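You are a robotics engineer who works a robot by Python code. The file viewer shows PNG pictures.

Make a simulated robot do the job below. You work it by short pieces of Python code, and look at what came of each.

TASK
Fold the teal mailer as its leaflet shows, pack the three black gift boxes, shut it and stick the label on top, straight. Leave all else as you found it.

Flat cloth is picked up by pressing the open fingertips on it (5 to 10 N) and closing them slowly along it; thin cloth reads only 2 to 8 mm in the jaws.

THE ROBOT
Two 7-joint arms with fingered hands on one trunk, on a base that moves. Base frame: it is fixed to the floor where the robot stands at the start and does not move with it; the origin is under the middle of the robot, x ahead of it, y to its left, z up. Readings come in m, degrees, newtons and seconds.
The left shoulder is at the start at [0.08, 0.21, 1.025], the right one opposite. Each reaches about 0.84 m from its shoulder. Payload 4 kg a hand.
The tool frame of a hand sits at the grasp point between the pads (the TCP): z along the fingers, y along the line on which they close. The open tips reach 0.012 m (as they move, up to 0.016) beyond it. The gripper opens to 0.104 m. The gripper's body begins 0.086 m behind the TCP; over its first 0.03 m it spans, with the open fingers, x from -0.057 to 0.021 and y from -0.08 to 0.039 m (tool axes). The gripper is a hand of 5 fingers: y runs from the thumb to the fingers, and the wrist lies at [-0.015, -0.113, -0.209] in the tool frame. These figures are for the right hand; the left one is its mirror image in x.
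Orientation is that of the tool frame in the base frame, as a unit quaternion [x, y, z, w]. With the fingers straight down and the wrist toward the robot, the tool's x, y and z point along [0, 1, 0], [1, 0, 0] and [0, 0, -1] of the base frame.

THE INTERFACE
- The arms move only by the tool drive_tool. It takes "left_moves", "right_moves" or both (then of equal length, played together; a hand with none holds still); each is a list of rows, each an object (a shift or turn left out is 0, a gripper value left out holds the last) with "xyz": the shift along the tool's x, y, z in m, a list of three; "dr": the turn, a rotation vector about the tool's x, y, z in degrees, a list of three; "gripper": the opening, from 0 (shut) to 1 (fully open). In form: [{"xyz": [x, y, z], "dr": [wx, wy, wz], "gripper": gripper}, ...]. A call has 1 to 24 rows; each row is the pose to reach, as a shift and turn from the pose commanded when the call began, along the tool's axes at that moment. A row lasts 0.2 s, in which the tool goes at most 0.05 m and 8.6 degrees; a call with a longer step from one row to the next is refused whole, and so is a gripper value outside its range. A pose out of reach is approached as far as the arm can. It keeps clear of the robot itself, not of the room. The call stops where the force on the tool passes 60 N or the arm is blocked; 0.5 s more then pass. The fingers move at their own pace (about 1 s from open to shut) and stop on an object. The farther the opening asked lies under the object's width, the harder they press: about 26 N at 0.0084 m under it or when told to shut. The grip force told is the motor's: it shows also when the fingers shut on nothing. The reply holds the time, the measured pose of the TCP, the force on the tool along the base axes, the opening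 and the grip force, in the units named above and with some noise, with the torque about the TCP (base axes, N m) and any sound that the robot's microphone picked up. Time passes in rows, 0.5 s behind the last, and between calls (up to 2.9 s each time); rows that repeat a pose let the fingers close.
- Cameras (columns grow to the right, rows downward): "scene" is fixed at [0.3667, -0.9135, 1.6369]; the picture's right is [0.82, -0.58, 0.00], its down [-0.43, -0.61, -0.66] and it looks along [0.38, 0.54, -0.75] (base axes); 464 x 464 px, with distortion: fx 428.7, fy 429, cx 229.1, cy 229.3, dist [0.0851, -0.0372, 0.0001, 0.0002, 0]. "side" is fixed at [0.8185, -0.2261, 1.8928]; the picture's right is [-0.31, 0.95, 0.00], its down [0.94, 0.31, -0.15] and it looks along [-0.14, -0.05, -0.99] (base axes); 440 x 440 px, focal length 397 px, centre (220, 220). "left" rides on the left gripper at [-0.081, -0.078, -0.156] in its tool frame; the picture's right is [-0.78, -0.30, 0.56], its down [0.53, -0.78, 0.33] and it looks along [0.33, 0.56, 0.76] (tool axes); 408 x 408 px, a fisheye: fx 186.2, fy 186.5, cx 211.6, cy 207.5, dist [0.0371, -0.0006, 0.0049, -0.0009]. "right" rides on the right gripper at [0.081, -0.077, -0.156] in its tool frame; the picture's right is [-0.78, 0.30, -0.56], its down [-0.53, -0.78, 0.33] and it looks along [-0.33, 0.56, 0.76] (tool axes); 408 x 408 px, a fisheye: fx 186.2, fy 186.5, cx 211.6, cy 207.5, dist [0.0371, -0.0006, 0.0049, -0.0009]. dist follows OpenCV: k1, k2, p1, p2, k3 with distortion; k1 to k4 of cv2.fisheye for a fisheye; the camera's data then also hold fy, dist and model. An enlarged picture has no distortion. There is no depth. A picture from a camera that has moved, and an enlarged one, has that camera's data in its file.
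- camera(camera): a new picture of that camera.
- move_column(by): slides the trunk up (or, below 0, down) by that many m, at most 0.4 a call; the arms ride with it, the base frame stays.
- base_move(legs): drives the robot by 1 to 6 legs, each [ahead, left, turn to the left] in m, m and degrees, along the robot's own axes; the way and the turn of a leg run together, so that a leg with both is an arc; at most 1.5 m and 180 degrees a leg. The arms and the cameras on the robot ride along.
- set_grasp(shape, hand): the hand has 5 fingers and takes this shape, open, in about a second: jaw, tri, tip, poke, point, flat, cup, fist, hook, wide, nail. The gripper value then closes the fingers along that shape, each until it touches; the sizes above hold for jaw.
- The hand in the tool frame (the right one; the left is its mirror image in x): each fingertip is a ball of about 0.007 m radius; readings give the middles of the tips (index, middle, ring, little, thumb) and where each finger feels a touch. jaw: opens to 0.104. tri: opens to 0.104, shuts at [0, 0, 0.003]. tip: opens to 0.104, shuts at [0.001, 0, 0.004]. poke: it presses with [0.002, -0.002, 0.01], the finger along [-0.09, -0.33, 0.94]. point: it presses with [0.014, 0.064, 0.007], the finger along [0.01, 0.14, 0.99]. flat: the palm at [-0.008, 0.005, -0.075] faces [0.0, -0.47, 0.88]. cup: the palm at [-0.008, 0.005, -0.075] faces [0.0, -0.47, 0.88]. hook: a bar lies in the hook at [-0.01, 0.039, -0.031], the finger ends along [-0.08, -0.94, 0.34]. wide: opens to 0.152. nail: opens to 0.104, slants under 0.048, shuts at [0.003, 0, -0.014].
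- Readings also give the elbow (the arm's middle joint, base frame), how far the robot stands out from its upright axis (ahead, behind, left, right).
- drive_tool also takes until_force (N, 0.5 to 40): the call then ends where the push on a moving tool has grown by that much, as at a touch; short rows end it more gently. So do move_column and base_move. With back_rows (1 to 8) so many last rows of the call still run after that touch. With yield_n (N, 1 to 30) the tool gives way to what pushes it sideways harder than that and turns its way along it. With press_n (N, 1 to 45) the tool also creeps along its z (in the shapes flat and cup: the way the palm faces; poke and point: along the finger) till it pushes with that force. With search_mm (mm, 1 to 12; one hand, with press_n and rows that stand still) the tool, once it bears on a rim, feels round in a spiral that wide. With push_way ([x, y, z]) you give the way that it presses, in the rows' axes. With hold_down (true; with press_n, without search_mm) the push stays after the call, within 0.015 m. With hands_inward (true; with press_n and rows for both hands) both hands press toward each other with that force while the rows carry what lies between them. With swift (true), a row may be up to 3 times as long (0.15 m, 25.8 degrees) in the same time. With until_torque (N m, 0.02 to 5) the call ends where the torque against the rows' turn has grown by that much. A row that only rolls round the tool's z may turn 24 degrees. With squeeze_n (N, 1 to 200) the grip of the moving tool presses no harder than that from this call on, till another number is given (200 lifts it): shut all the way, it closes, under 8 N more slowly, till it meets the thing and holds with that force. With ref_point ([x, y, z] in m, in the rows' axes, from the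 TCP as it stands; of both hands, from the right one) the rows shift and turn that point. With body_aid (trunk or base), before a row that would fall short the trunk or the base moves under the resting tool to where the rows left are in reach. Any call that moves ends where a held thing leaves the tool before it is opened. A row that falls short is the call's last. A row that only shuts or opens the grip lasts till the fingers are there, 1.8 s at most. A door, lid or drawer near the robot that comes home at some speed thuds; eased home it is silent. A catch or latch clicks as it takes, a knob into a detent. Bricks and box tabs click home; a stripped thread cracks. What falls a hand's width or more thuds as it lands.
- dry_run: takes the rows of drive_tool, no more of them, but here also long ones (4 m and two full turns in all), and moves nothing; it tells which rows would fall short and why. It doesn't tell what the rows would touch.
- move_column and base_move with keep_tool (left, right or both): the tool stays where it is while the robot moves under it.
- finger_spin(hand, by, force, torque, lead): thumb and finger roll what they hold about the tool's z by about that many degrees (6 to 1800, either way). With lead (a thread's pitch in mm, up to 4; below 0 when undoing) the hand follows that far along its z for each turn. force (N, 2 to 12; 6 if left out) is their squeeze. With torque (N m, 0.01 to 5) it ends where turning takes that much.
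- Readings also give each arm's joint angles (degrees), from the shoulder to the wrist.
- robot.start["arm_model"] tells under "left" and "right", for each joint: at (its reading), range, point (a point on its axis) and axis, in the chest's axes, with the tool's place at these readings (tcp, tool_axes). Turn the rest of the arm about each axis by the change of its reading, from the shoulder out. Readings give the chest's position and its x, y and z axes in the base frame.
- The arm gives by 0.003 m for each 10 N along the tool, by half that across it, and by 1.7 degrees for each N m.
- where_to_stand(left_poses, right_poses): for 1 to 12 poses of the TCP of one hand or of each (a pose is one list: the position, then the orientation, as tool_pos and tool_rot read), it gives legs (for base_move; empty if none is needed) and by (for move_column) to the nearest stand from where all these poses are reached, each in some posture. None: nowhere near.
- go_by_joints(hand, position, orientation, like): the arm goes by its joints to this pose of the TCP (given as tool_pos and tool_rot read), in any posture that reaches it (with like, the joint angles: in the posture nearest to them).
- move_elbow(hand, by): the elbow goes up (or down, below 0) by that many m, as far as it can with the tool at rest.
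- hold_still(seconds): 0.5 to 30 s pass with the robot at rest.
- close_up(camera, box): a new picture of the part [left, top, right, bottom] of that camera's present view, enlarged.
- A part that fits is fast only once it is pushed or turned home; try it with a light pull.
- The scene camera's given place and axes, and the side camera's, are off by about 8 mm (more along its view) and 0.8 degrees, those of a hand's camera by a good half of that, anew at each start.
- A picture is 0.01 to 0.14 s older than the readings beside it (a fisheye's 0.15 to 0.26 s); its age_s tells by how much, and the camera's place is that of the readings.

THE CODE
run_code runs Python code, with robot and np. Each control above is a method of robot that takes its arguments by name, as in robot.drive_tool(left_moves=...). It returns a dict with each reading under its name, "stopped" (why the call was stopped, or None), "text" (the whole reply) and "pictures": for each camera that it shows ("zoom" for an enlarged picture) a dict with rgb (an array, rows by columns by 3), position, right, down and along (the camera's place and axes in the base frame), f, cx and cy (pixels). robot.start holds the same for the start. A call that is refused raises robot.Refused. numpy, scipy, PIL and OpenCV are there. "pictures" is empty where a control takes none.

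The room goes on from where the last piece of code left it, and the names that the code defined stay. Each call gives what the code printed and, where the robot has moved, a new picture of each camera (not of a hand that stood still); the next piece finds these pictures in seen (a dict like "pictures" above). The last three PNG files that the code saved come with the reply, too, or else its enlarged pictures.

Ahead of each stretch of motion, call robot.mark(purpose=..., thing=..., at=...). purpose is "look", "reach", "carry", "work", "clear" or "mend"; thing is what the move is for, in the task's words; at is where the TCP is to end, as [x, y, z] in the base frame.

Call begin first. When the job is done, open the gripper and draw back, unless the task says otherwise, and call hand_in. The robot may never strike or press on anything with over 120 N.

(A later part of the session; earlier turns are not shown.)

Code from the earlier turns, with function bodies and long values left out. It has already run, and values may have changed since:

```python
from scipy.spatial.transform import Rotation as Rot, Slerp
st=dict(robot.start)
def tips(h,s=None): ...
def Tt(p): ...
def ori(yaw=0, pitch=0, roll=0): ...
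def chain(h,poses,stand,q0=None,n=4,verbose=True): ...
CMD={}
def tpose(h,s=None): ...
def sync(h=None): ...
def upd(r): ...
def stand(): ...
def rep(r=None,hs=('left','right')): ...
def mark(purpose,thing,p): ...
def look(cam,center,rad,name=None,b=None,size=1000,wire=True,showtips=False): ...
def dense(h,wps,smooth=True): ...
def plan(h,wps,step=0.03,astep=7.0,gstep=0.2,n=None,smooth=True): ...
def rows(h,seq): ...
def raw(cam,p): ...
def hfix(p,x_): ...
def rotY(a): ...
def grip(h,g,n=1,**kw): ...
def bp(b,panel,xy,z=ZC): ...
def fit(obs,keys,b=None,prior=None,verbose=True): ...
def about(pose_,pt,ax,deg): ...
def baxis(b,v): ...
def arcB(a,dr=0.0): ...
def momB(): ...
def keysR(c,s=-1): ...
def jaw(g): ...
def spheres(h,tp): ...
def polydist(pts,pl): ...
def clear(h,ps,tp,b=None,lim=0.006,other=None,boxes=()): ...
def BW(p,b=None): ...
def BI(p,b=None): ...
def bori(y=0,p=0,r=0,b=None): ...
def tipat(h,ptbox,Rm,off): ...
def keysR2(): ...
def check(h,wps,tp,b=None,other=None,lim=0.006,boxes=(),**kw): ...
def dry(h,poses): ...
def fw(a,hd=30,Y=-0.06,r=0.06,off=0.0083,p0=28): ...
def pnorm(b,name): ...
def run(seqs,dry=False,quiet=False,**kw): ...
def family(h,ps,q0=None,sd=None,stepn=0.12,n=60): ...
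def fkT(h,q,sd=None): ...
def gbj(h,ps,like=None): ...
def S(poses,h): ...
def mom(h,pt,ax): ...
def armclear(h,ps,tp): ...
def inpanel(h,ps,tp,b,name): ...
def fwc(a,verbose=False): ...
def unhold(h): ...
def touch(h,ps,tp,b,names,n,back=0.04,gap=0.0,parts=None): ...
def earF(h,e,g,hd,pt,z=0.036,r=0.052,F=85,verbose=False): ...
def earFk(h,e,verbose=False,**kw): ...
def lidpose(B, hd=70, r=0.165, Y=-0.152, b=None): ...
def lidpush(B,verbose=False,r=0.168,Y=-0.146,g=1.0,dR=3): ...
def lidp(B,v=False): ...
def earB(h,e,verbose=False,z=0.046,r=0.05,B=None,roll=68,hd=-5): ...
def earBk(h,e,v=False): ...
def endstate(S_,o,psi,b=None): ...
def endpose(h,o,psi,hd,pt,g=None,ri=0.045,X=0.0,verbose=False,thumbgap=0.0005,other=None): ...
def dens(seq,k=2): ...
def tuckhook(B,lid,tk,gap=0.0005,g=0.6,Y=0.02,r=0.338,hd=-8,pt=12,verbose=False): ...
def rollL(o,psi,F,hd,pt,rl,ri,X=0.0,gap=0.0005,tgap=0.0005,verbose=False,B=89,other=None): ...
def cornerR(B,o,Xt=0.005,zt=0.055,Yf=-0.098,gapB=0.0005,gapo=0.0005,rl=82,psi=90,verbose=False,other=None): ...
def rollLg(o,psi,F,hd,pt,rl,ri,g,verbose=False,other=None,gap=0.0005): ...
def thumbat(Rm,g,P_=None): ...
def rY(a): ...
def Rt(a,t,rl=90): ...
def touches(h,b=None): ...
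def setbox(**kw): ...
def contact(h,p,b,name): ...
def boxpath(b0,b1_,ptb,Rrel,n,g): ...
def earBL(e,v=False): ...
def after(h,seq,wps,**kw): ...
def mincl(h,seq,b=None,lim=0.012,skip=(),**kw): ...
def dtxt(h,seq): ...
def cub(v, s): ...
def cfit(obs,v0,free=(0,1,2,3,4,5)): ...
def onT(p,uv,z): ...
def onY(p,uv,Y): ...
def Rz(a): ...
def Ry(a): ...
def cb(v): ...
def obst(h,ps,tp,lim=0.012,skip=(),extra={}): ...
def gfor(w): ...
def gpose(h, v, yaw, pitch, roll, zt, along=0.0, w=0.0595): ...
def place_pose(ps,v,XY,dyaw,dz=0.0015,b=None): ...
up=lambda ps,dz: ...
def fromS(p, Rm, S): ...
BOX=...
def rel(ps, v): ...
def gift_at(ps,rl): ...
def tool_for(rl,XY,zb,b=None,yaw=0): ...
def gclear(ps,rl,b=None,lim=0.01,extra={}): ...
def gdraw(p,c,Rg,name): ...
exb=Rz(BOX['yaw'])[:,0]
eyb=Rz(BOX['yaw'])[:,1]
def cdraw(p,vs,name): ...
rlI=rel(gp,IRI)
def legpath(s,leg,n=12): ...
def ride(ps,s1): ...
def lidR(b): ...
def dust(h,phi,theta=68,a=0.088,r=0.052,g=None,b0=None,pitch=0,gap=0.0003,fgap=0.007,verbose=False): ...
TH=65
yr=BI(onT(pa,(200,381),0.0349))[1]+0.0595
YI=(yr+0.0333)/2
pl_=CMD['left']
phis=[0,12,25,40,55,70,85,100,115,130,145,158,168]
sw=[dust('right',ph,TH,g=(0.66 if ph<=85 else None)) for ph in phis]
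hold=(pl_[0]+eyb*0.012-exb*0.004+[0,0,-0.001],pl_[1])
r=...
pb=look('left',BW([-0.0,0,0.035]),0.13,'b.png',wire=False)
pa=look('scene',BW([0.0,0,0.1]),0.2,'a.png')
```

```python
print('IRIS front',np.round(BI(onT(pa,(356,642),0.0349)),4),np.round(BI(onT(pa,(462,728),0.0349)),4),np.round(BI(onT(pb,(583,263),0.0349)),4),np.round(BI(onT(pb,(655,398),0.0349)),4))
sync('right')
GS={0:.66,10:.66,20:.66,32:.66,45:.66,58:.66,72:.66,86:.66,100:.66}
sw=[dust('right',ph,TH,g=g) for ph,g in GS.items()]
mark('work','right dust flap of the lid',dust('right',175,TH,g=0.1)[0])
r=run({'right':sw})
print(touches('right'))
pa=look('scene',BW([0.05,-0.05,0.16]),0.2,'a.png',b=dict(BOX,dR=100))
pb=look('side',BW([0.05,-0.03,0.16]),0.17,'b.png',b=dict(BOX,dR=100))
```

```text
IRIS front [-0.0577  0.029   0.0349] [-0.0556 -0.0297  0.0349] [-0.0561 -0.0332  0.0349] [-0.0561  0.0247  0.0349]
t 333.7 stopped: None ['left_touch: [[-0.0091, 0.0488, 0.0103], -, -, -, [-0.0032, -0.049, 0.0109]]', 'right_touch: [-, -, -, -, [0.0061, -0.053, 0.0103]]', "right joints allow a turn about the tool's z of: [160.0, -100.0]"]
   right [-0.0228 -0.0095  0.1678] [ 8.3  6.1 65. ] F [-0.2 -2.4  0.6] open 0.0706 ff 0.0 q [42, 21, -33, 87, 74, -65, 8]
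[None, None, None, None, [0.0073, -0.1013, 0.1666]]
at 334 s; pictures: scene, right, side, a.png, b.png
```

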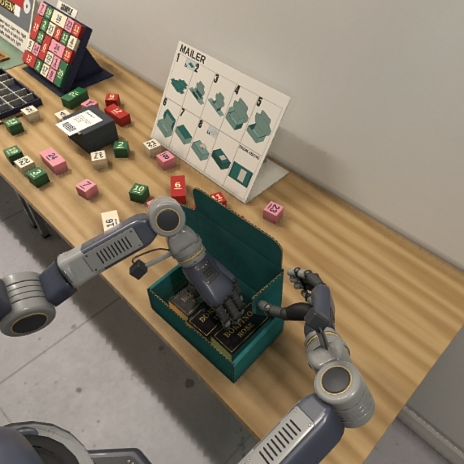

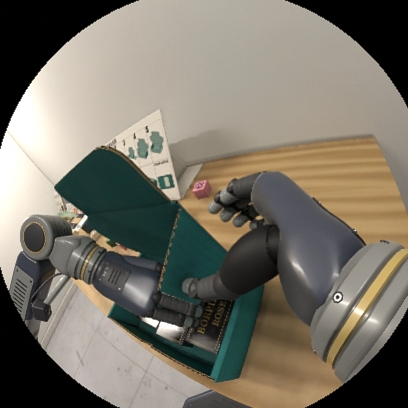

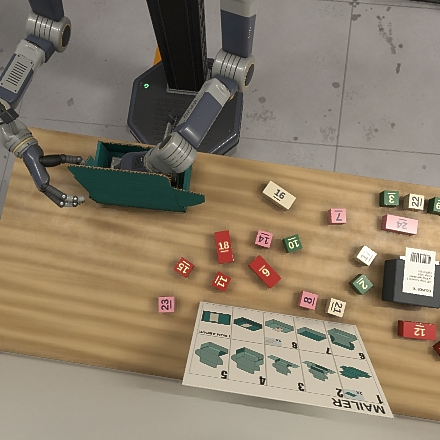

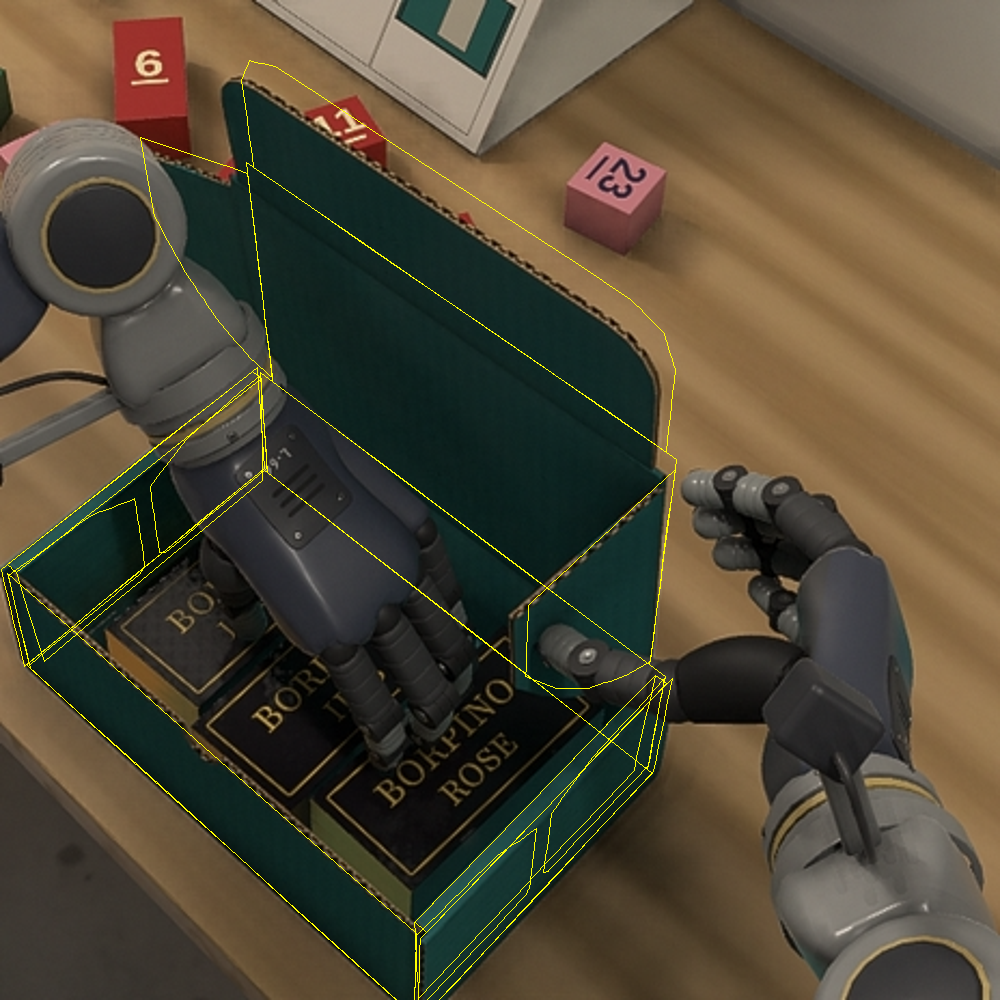

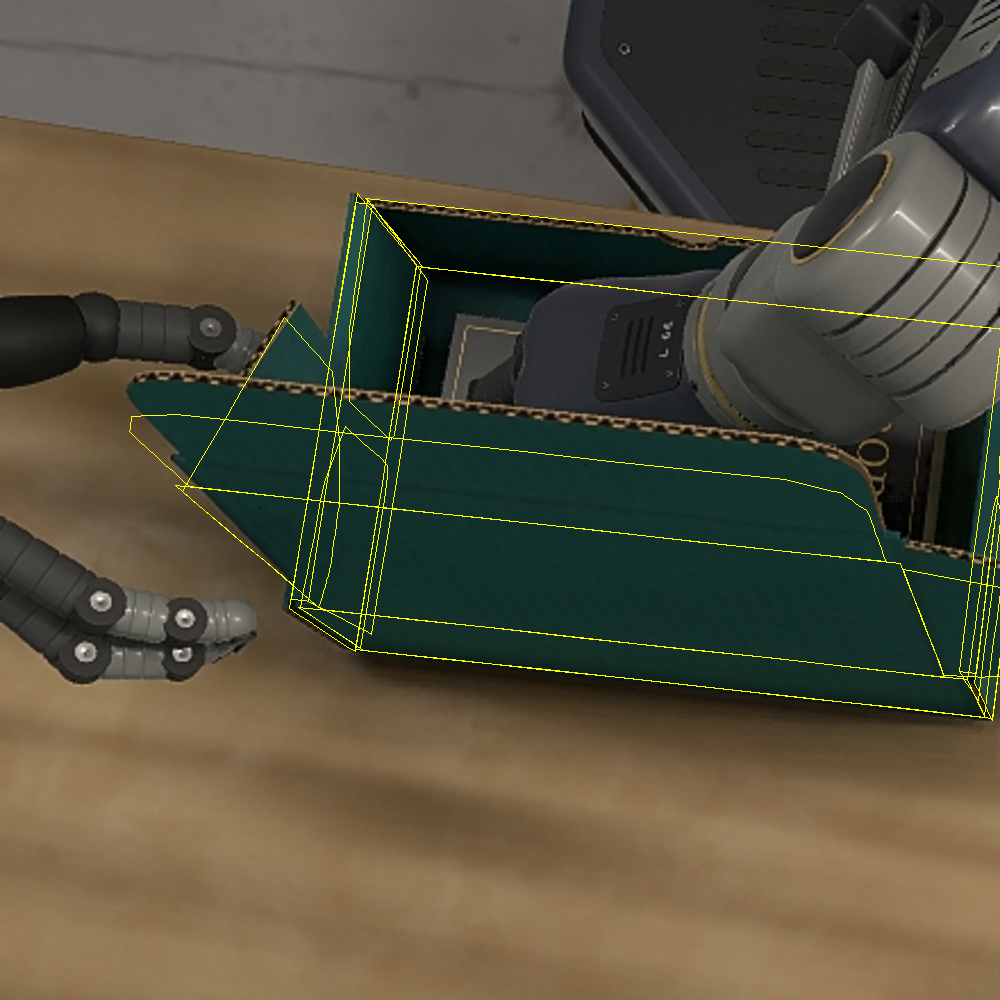

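```python
BOX['lid']=4.5
def pinchpose(h,b,theta=TH,a=0.088,r=0.052):
    s=1 if h=='left' else -1; mir=np.array([-s,1,1])
    Rm=lidR(b)@Rz(b['yaw'])@ori(0,0,-s*theta); n=pnorm(b,'lid'); tp=jaw(0.03)*mir
    P_=bp(b,'lid',(0.1545+a,s*(0.1115-r)))+n*0.0008
    return (P_-Rm@np.array([tp[4][0],0,tp[4][2]]),Rm)
GS={114:.62,128:.55,141:.45,153:.35,163:.25}
sw=[dust('right',ph,TH,g=g) for ph,g in GS.items()]
pR=pinchpose('right',BOX)
sw+=[pR+(0.16,)]
print([np.round(BI(a_[0]),3) for a_ in sw])
r=run({'right':sw},squeeze_n=24)
r=grip('right',0.0)
print(touches('right')); print(np.round(inpanel('right',tpose('right'),np.array(st['right_fingertips']),BOX,'lid'),4))
pa=look('scene',BW([0.05,-0.05,0.16]),0.17,'a.png',b=dict(BOX,dR=178))
pb=look('right',BW([0.07,-0.07,0.17]),0.10,'b.png',wire=False)
```

```text
[array([ 0.059, -0.1  ,  0.167]), array([ 0.06 , -0.088,  0.167]), array([ 0.062, -0.079,  0.167]), array([ 0.064, -0.071,  0.167]), array([ 0.067, -0.067,  0.167]), array([ 0.069, -0.062,  0.168])]
!! off right [ 0.0032 -0.0042 -0.0005] 0.3
t 335.4 stopped: None ['left_touch: [[-0.0096, 0.0448, 0.0116], -, -, -, [-0.005, -0.0502, 0.0107]]', 'right_touch: [[0.0058, 0.0079, 0.0011], [-0.0109, 0.0083, 0.002], [-0.0276, 0.0073, 0.0012], -, [0.0007, -0.0007, 0.0009]]', "right joints allow a turn about the tool's z of: [170.0, -110.0]"]
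   right [-0.0135  0.0374  0.1672] [12.  10.8 64.6] F [ 1.4 -8.5  0.5] open 0.0177 ff 15.4 q [35, 20, -35, 88, 70, -57, 11]
t 336.1 stopped: None ['left_touch: [[-0.0099, 0.0461, 0.0108], -, -, -, [-0.005, -0.0507, 0.0113]]', 'right_touch: [[0.0061, 0.0072, 0.003], [-0.0118, 0.0074, 0.0028], [-0.0275, 0.0071, -0.0008], [-0.0429, 0.0077, -0.0116], [0.0017, -0.0015, 0.0006]]', "right joints allow a turn about the tool's z of: [170.0, -110.0]"]
   right [-0.0141  0.037   0.168 ] [12.3 11.2 64.7] F [ 1.2 -8.3  1.2] open 0.0125 ff 24.4 q [35, 20, -35, 88, 71, -57, 10]
[[0.0778, -0.0616, 0.1729], [0.0793, -0.0693, 0.1568], [0.08, -0.0792, 0.1441], [0.0814, -0.0955, 0.1347], [0.0694, -0.0656, 0.1692]]
[[ 0.248  -0.0619 -0.0119]
 [ 0.2314 -0.0695 -0.0131]
 [ 0.2198 -0.0785 -0.0131]
 [ 0.2095 -0.0956 -0.0135]
 [ 0.2438 -0.0669  0.0062]]
at 336 s; pictures: scene, right, side, a.png, b.png
```

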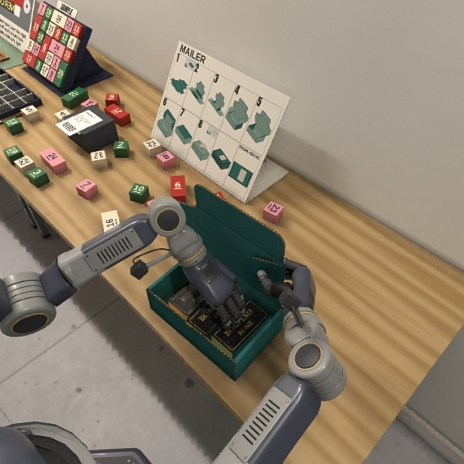

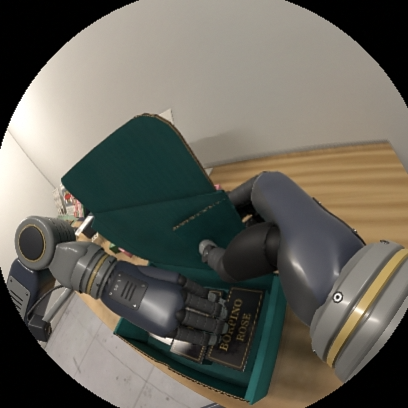

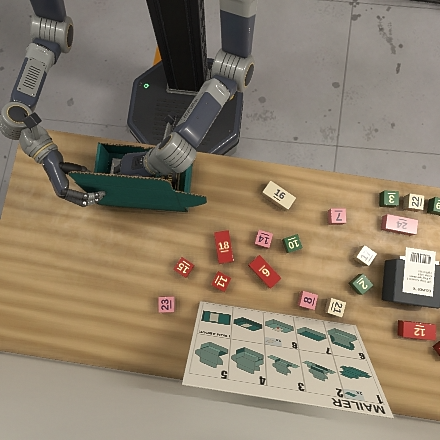

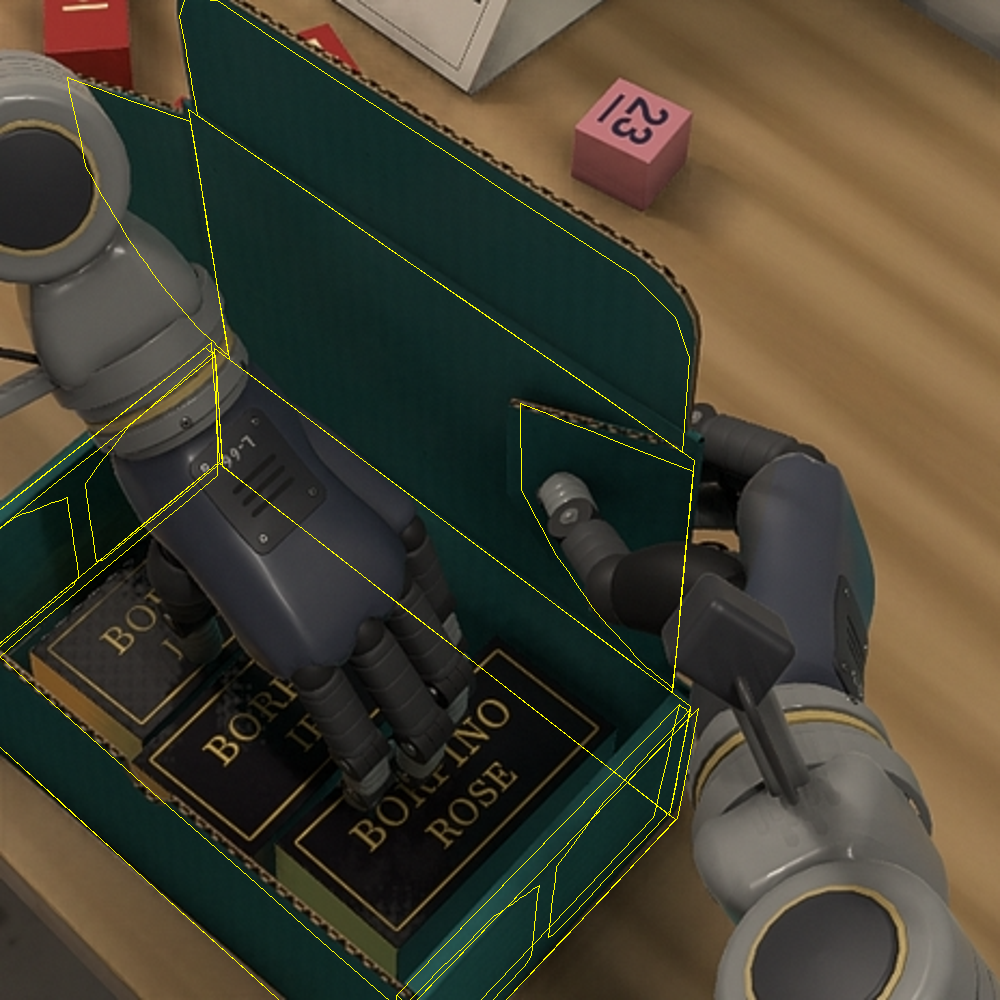

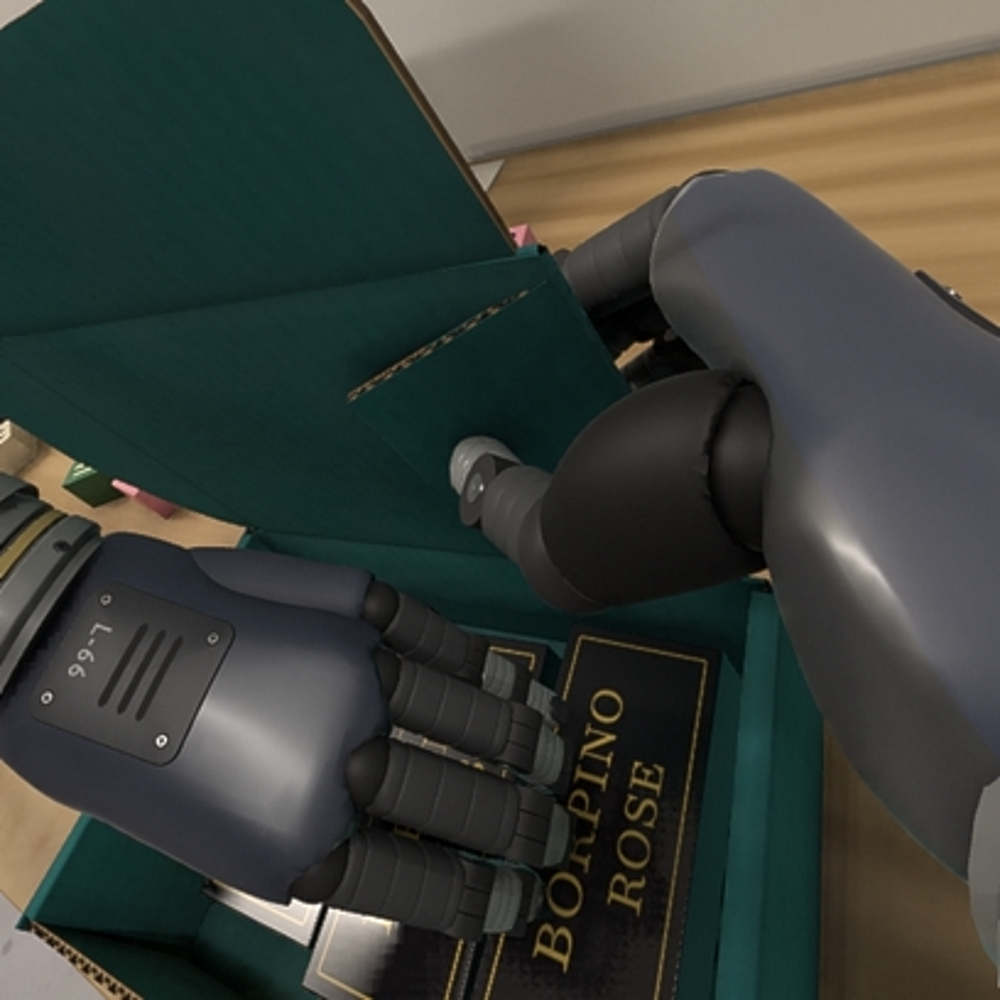

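```python
pm,Rm=tpose('right'); prow=[(pm,Rm,0.0)]*5
mark('work','teal mailer (hold it down by the lid)',pm)
r=run({'right':prow},press_n=18,push_way=[float(v) for v in CMD['right'][1].T@[0,0,-1]],hold_down=True); rep(r)
pa=look('side',BW([0.02,0,0.12]),0.2,'a.png',b=dict(BOX,dR=178,lid=2))
pb=look('scene',BW([0.02,0,0.14]),0.22,'b.png',b=dict(BOX,dR=178,lid=2))
```

```text
t 337.6 stopped: None ['left_touch: [[-0.0108, 0.0485, 0.0108], -, -, -, [-0.0023, -0.0503, 0.0105]]', 'right_touch: [[0.0072, 0.0061, 0.0028], [-0.011, 0.0071, 0.0021], [-0.0267, 0.006, -0.0002], [-0.0423, 0.006, -0.013], [0.0037, -0.002, 0.0007]]', "right joints allow a turn about the tool's z of: [170.0, -110.0]"]
   right [-0.0133  0.0354  0.1637] [14.8 14.  64.9] F [ 2.6 -3.6 16. ] open 0.012 ff 23.7 q [35, 20, -34, 86, 73, -56, 7]
t 337.6 stopped: None ['left_touch: [[-0.0108, 0.0485, 0.0108], -, -, -, [-0.0023, -0.0503, 0.0105]]', 'right_touch: [[0.0072, 0.0061, 0.0028], [-0.011, 0.0071, 0.0021], [-0.0267, 0.006, -0.0002], [-0.0423, 0.006, -0.013], [0.0037, -0.002, 0.0007]]', "right joints allow a turn about the tool's z of: [170.0, -110.0]"]
   left [-0.0968  0.0985  0.0457] [-87.1   0.    4.5] F [-0.8  2.7 16.6] open 0.0729 ff 0.1 q [-3, 28, -17, 79, 41, -87, -67]
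   right [-0.0133  0.0354  0.1637] [14.8 14.  64.9] F [ 2.6 -3.6 16. ] open 0.012 ff 23.7 q [35, 20, -34, 86, 73, -56, 7]
at 338 s; pictures: scene, right, side, a.png, b.png
```

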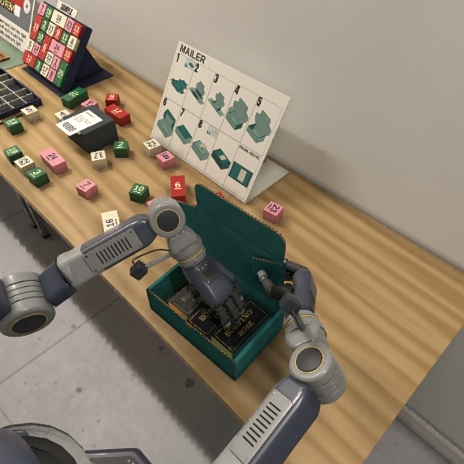

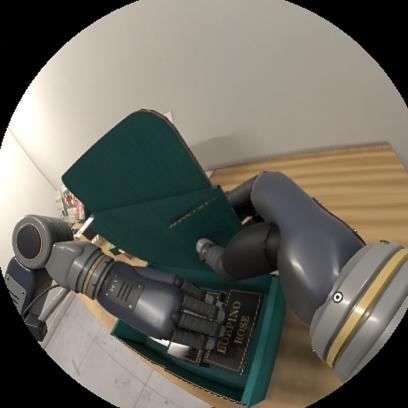

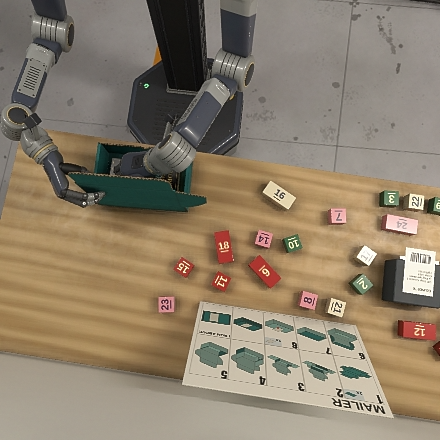

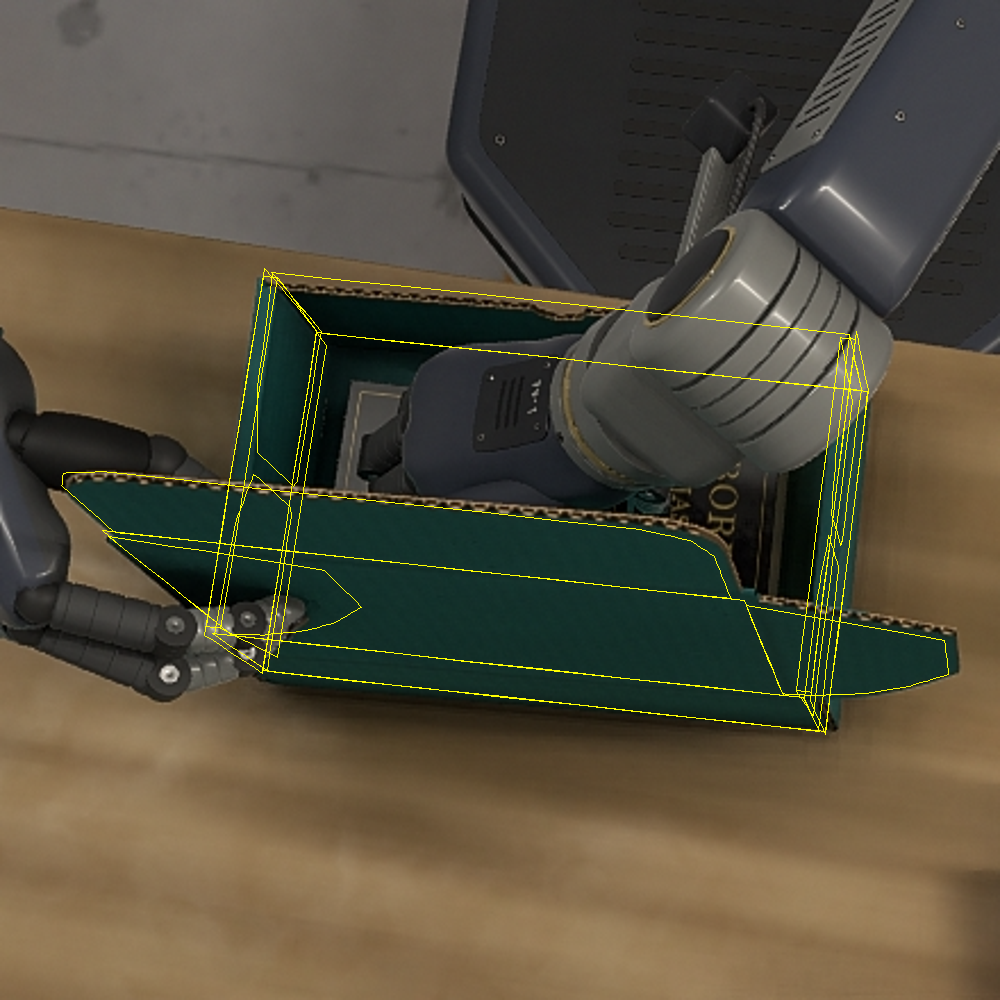

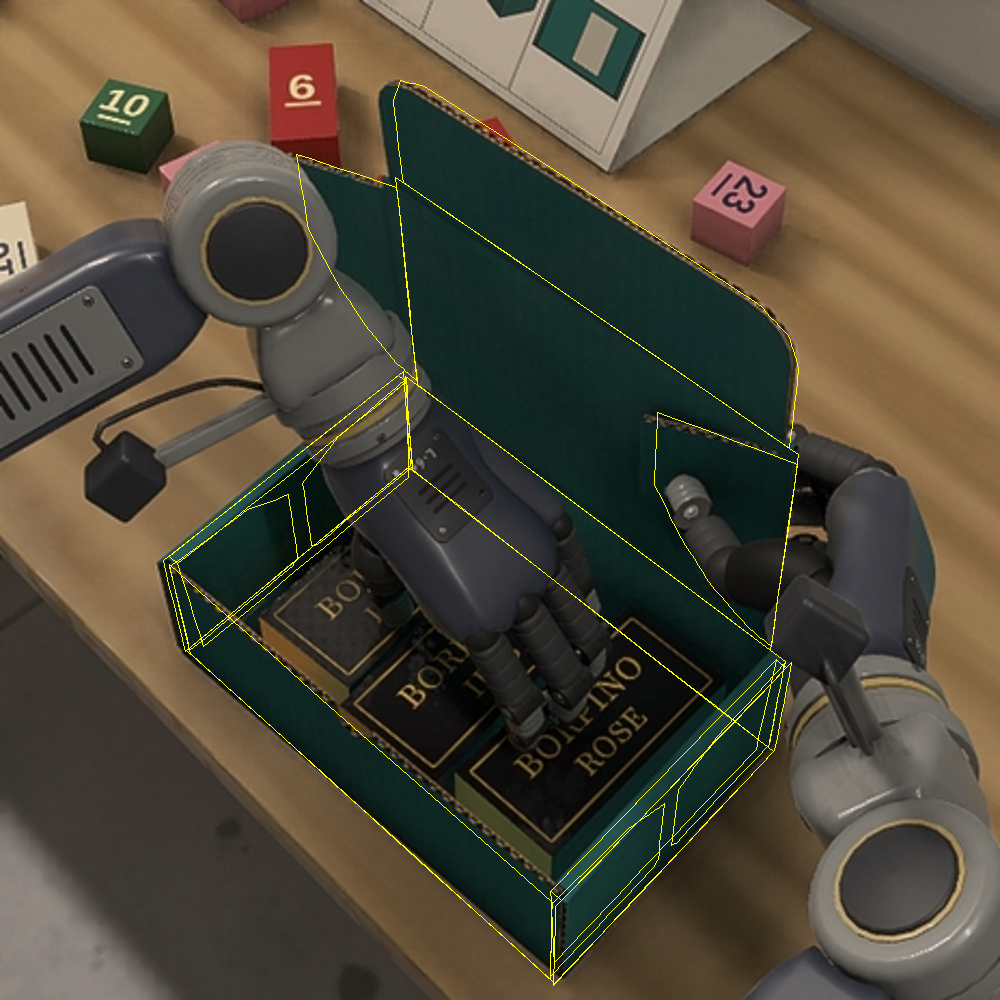

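```python
BOX=fit([(pa,(258,276),'oR',(-0.0775,-0.201)),(pa,(838,730),'base',(0.0765,0.1225)),(pa,(757,591),'lid',(0.3035,0.1115)),(pa,(957,630),'dL',(0.272,0.18)),
 (pb,(158,563),'oL',(-0.0775,0.201)),(pb,(567,899),'oR',(-0.0775,-0.201)),(pb,(562,979),'base',(-0.0765,-0.1225)),(pb,(796,447),'lid',(0.3035,-0.1115)),(pb,(389,176),'lid',(0.3035,0.1115))],['x','y','yaw','lid'],dict(BOX,dR=178,lid=2))
exb=Rz(BOX['yaw'])[:,0]; eyb=Rz(BOX['yaw'])[:,1]
pl_,Rl_=unhold('left'); d0=dust('left',0,TH,g=0.66); sl_=Slerp([0,1],Rot.from_matrix([Rl_,d0[1]]))
sL=plan('left',[(pl_+[0,0,0.012],Rl_,0.7),(pl_-exb*0.005+eyb*0.02+[0,0,0.068],sl_(0.05).as_matrix(),0.7),(BW([-0.025,0.13,0.15]),sl_(0.4).as_matrix(),0.7),(BW([0.01,0.225,0.162]),sl_(0.78).as_matrix(),0.68),(BW([0.115,0.222,0.17]),d0[1],0.66),(d0[0]+exb*0.008+eyb*0.004,d0[1],0.66)],step=0.028,astep=7.5)
print(len(sL),dtxt('left',sL))
for i,a_ in enumerate(sL):
    c={**clear('left',a_[:2],jaw(a_[2]),BOX,0.008,other=('right',tpose('right'),jaw(0.05))),**obst('left',a_[:2],jaw(a_[2]),0.03,skip=['table'])}
    if c: print(i,c)
sw=[dust('left',ph,TH,g=(0.66 if ph<=90 else None)) for ph in (0,45,90,135,175)]
chain('left',[a_[:2] for a_ in sL[::4]]+[a_[:2] for a_ in sw]+[dust('left',175,TH,b0=dict(BOX,lid=40),verbose=True)[:2]],stand());
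```

```text
{'x': (-0.0869, 0.5), 'y': (0.1024, 0.4), 'yaw': (3.9456, 0.2), 'lid': (2.4074, 0.4)}
res mm [1.7 1.7 1.  0.5 1.4 1.3 0.8 0.7 1.5]
20 every row is in reach
0 {'OTHER palm/thbT': 35}
1 {'OTHER lit1/thbT': 34}
175 g 0.13 ('thbT', 'dL', 0) TCP [0.02  0.063 0.148] thumb [0.088 0.052] {'thbT:lid': 5}
left [-0.097  0.099  0.064] q [ -1.  31. -21.  79.  43. -88. -63.] err 0.0000 elbow [-0.36  0.31  0.16] margin 27
left [-0.111  0.155  0.133] q [ 15.  31. -24.  90.  56. -95. -47.] err 0.0000 elbow [-0.37  0.35  0.16] margin 20
left [-0.12   0.245  0.152] q [ 37.  27. -26.  90.  70. -96. -35.] err 0.0000 elbow [-0.41  0.39  0.15] margin 19
left [-0.101  0.321  0.16 ] q [ 51.  28. -28.  82.  80. -92. -22.] err 0.0000 elbow [-0.43  0.41  0.16] margin 23
left [-0.009  0.332  0.169] q [ 45.  34. -28.  69.  83. -74.  -5.] err 0.0000 elbow [-0.4   0.42  0.17] margin 41
left [0.029 0.276 0.17 ] q [ 37.  34. -30.  69.  80. -63.   4.] err 0.0000 elbow [-0.39  0.41  0.17] margin 52
left [-0.014  0.264  0.168] q [ 42.  26. -31.  81.  76. -66.   7.] err 0.0000 elbow [-0.42  0.39  0.15] margin 49
left [-0.032  0.229  0.167] q [ 42.  21. -34.  88.  72. -63.  10.] err 0.0000 elbow [-0.44  0.37  0.14] margin 52
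left [-0.033  0.189  0.167] q [ 38.  19. -36.  90.  68. -59.  14.] err 0.0000 elbow [-0.45  0.37  0.14] margin 56
left [-0.017  0.17   0.168] q [ 35.  22. -37.  87.  67. -54.  17.] err 0.0000 elbow [-0.43  0.37  0.14] margin 60
left [-0.071  0.167  0.148] q [ 40.   1. -33.  86. 102. -53. -55.] err 0.0000 elbow [-0.52  0.3   0.13] margin 61
at 338 s; pictures: scene, side
```

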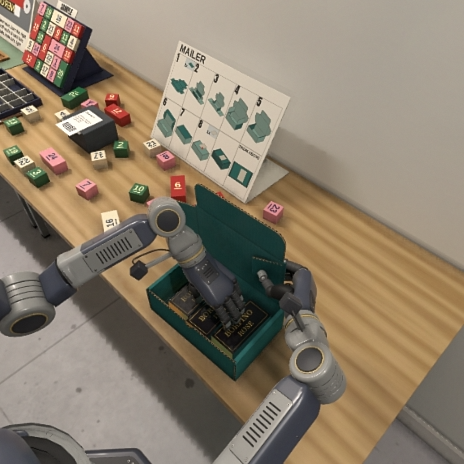

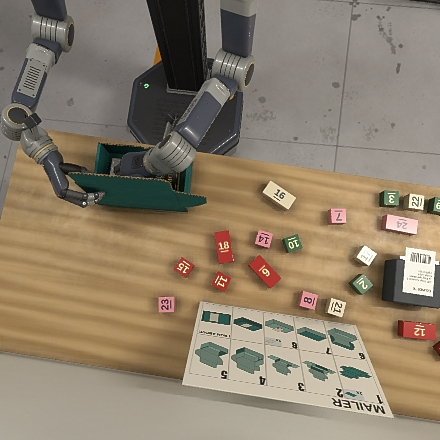

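```python
mark('reach','left dust flap of the lid',sL[-1][0])
r=run({'left':sL+[sL[-1]]}); rep(r,hs=['right'])
pa=look('side',BW([0.02,0.03,0.12]),0.22,'a.png')
pb=look('scene',BW([0.02,0.02,0.14]),0.22,'b.png')
```

```text
t 342.7 stopped: None ['right_touch: [[0.0053, 0.0084, 0.0027], [-0.0101, 0.007, 0.003], [-0.0272, 0.0054, -0.0007], [-0.042, 0.0052, -0.0129], [0.0052, -0.0007, 0.0008]]', "left joints allow a turn about the tool's z of: [60.0, -130.0]"]
   left [0.0384 0.2787 0.1702] [ -1.3   5.2 -64.4] F [ 0.6 -1.7  0.3] open 0.0698 ff 0.0 q [11, 34, 16, 67, 59, -79, -3]
t 342.7 stopped: None ['right_touch: [[0.0053, 0.0084, 0.0027], [-0.0101, 0.007, 0.003], [-0.0272, 0.0054, -0.0007], [-0.042, 0.0052, -0.0129], [0.0052, -0.0007, 0.0008]]', "left joints allow a turn about the tool's z of: [60.0, -130.0]"]
   right [-0.0119  0.0362  0.162 ] [14.8 14.1 64.8] F [ 1.9 -4.1 17.4] open 0.0123 ff 23.9 q [35, 20, -34, 86, 73, -56, 7]
at 343 s; pictures: scene, left, side, a.png, b.png
```

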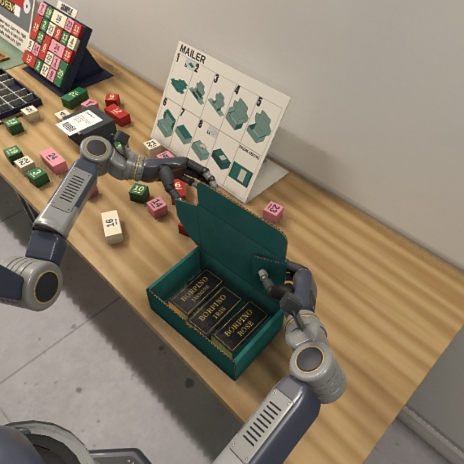

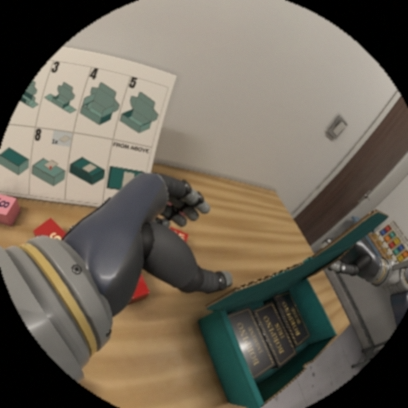

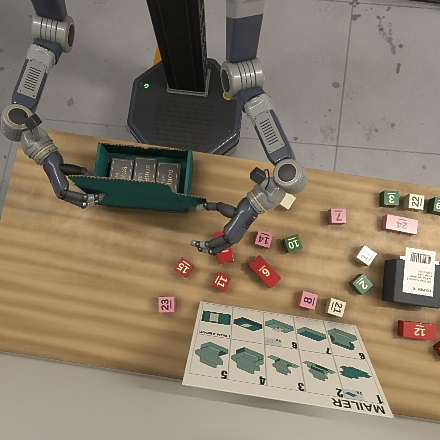

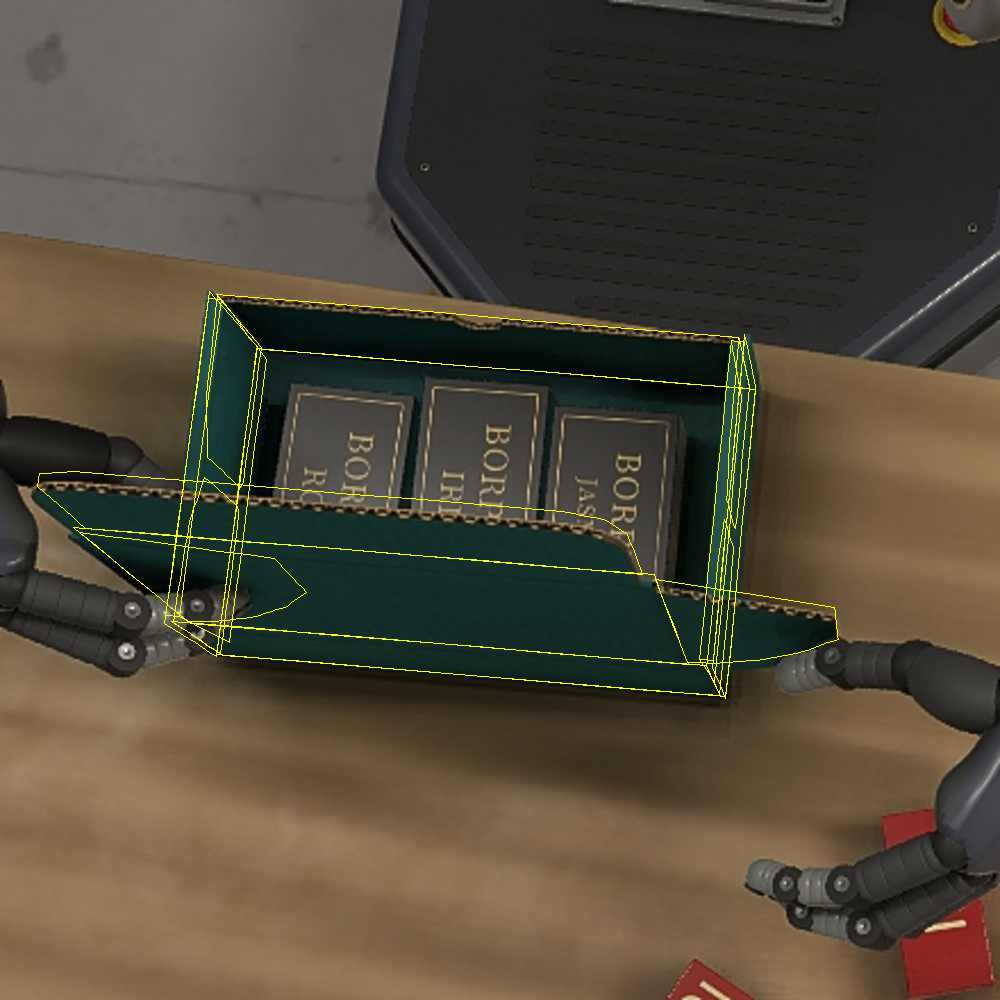

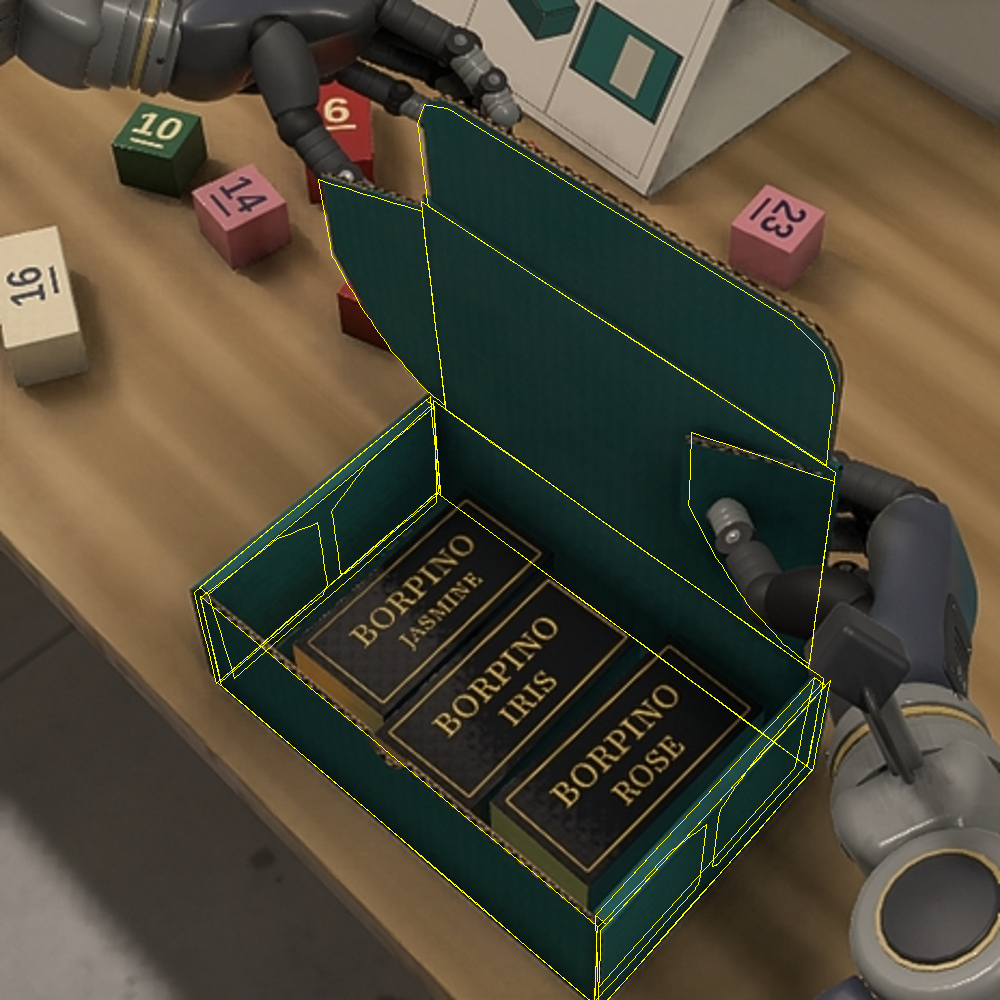

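```python
BOX['lid']=1.7; BOX['y']+=0.0005
GS={0:.66,10:.66,20:.66,32:.66,45:.66,58:.66,72:.66,86:.66,100:.66,114:.62,128:.55,141:.45,153:.36}
sw=[dust('left',ph,TH,g=g) for ph,g in GS.items()]
pL=pinchpose('left',BOX)
sw+=[(pL[0]+eyb*0.004-exb*0.002,pL[1],0.3),pL+(0.26,)]
mark('work','left dust flap of the lid',pL[0])
r=run({'left':sw},squeeze_n=24); rep(r,hs=['right'])
print(touches('left'))
pa=look('side',BW([0.02,0.0,0.12]),0.2,'a.png',b=dict(BOX,dL=165))
pb=look('scene',BW([0.02,0.02,0.14]),0.22,'b.png',b=dict(BOX,dL=165))
```

```text
t 346.2 stopped: None ['left_touch: [-, -, -, -, [-0.0005, -0.0309, 0.006]]', 'right_touch: [[0.0059, 0.0083, 0.0031], [-0.0101, 0.0062, 0.0019], [-0.027, 0.0068, -0.0007], [-0.0428, 0.0066, -0.0129], [0.0057, -0.0016, 0.0011]]', "left joints allow a turn about the tool's z of: [110.0, -160.0]"]
   left [-0.0176  0.1692  0.1657] [  0.6   3.6 -65.2] F [-1.3 -1.  -1.1] open 0.0415 ff 4.6 q [-2, 18, 12, 88, 58, -68, 10]
t 346.2 stopped: None ['left_touch: [-, -, -, -, [-0.0005, -0.0309, 0.006]]', 'right_touch: [[0.0059, 0.0083, 0.0031], [-0.0101, 0.0062, 0.0019], [-0.027, 0.0068, -0.0007], [-0.0428, 0.0066, -0.0129], [0.0057, -0.0016, 0.0011]]', "left joints allow a turn about the tool's z of: [110.0, -160.0]"]
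   right [-0.0118  0.0366  0.1617] [14.8 14.1 64.8] F [ 3.5 -1.9 17.5] open 0.0122 ff 23.7 q [35, 20, -34, 86, 73, -56, 7]
[None, None, None, None, [0.0429, 0.0557, 0.1628]]
at 347 s; pictures: scene, left, side, a.png, b.png
```

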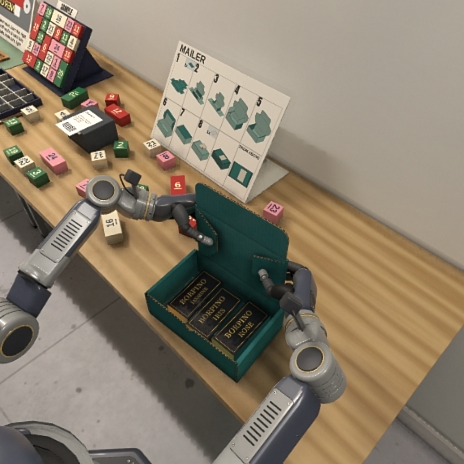

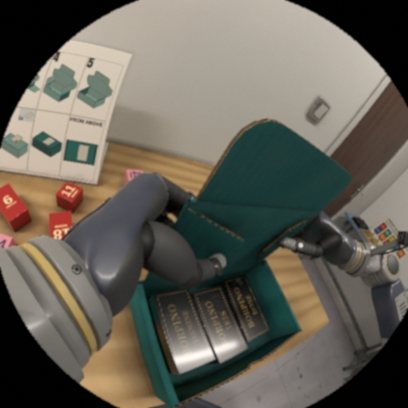

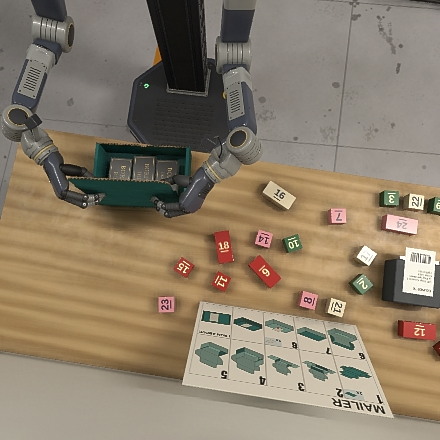

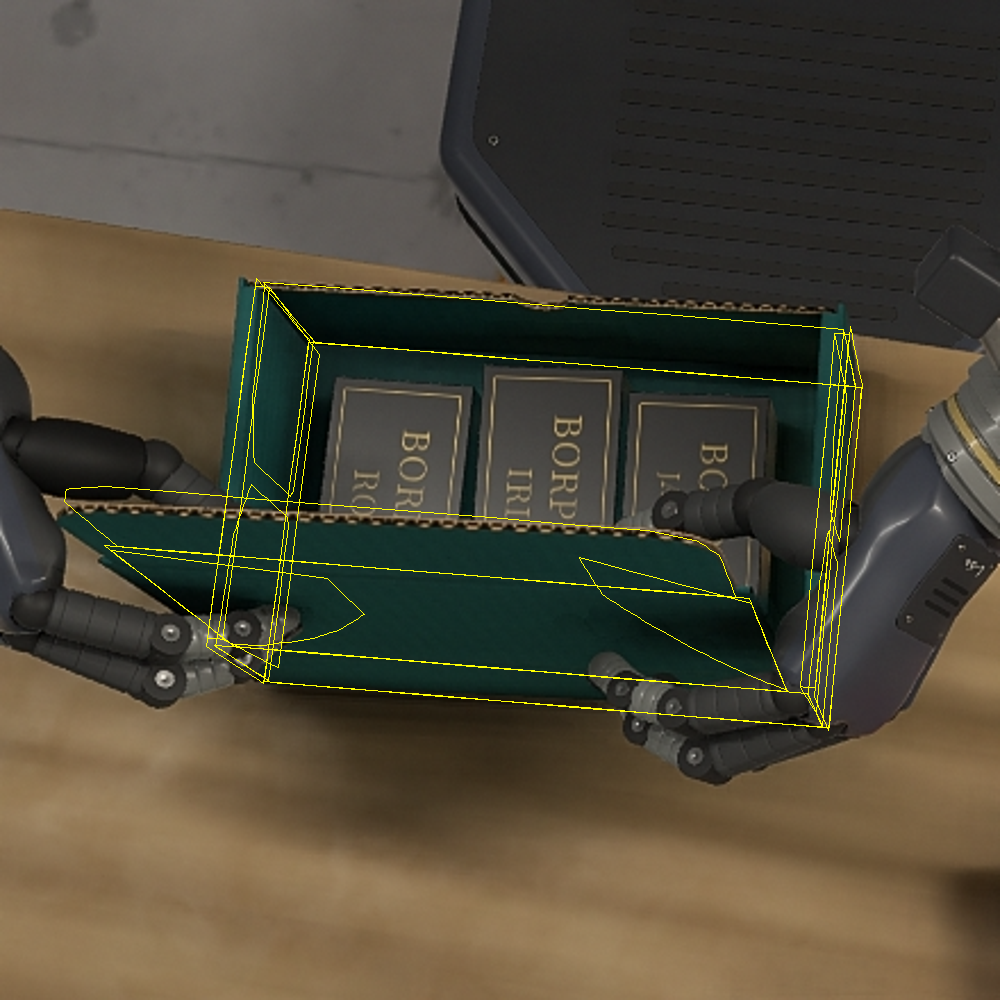

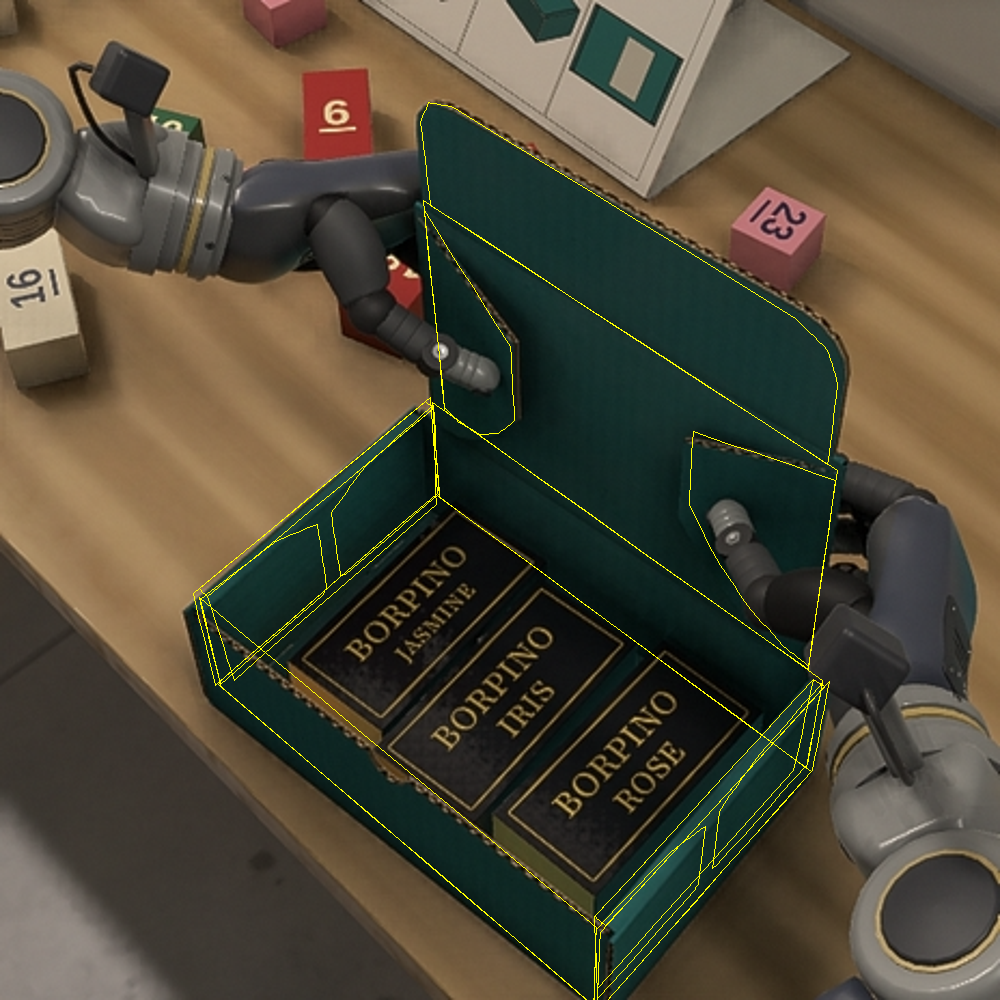

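```python
BOX=fit([(pa,(239,277),'oR',(-0.0775,-0.201)),(pa,(843,304),'oL',(-0.0775,0.201)),(pa,(98,562),'lid',(0.3035,-0.1115)),(pa,(750,597),'lid',(0.3035,0.1115)),
 (pb,(183,607),'oL',(-0.0775,0.201)),(pb,(610,931),'oR',(-0.0775,-0.201)),(pb,(206,694),'base',(-0.0765,0.1225)),(pb,(846,457),'lid',(0.3035,-0.1115)),(pb,(417,201),'lid',(0.3035,0.1115)),(pb,(518,342),'dL',(0.272,0.18))],['x','y','yaw','lid','dL'],dict(BOX,dL=155))
exb=Rz(BOX['yaw'])[:,0]; eyb=Rz(BOX['yaw'])[:,1]
pL=pinchpose('left',BOX); print(np.round(pL[0],4),np.round(tpose('left')[0],4))
print('right tips in lid',np.round(inpanel('right',tpose('right'),np.array(st['right_fingertips']),BOX,'lid'),4))
```

```text
{'x': (-0.0905, 0.6), 'y': (0.1012, 0.5), 'yaw': (5.9971, 0.2), 'lid': (-0.8182, 0.3), 'dL': (168.5798, 1.0)}
res mm [2.8 1.2 2.8 1.3 2.1 2.5 3.5 0.7 1.  0.9]
[-0.0204  0.1711  0.168 ] [-0.0176  0.1692  0.1657]
right tips in lid [[ 0.2427 -0.0668 -0.0049]
 [ 0.2276 -0.0749 -0.0067]
 [ 0.2143 -0.0845 -0.0064]
 [ 0.2061 -0.1024 -0.0069]
 [ 0.2413 -0.0706  0.0121]]
at 347 s; pictures: none, as the robot has not moved
```

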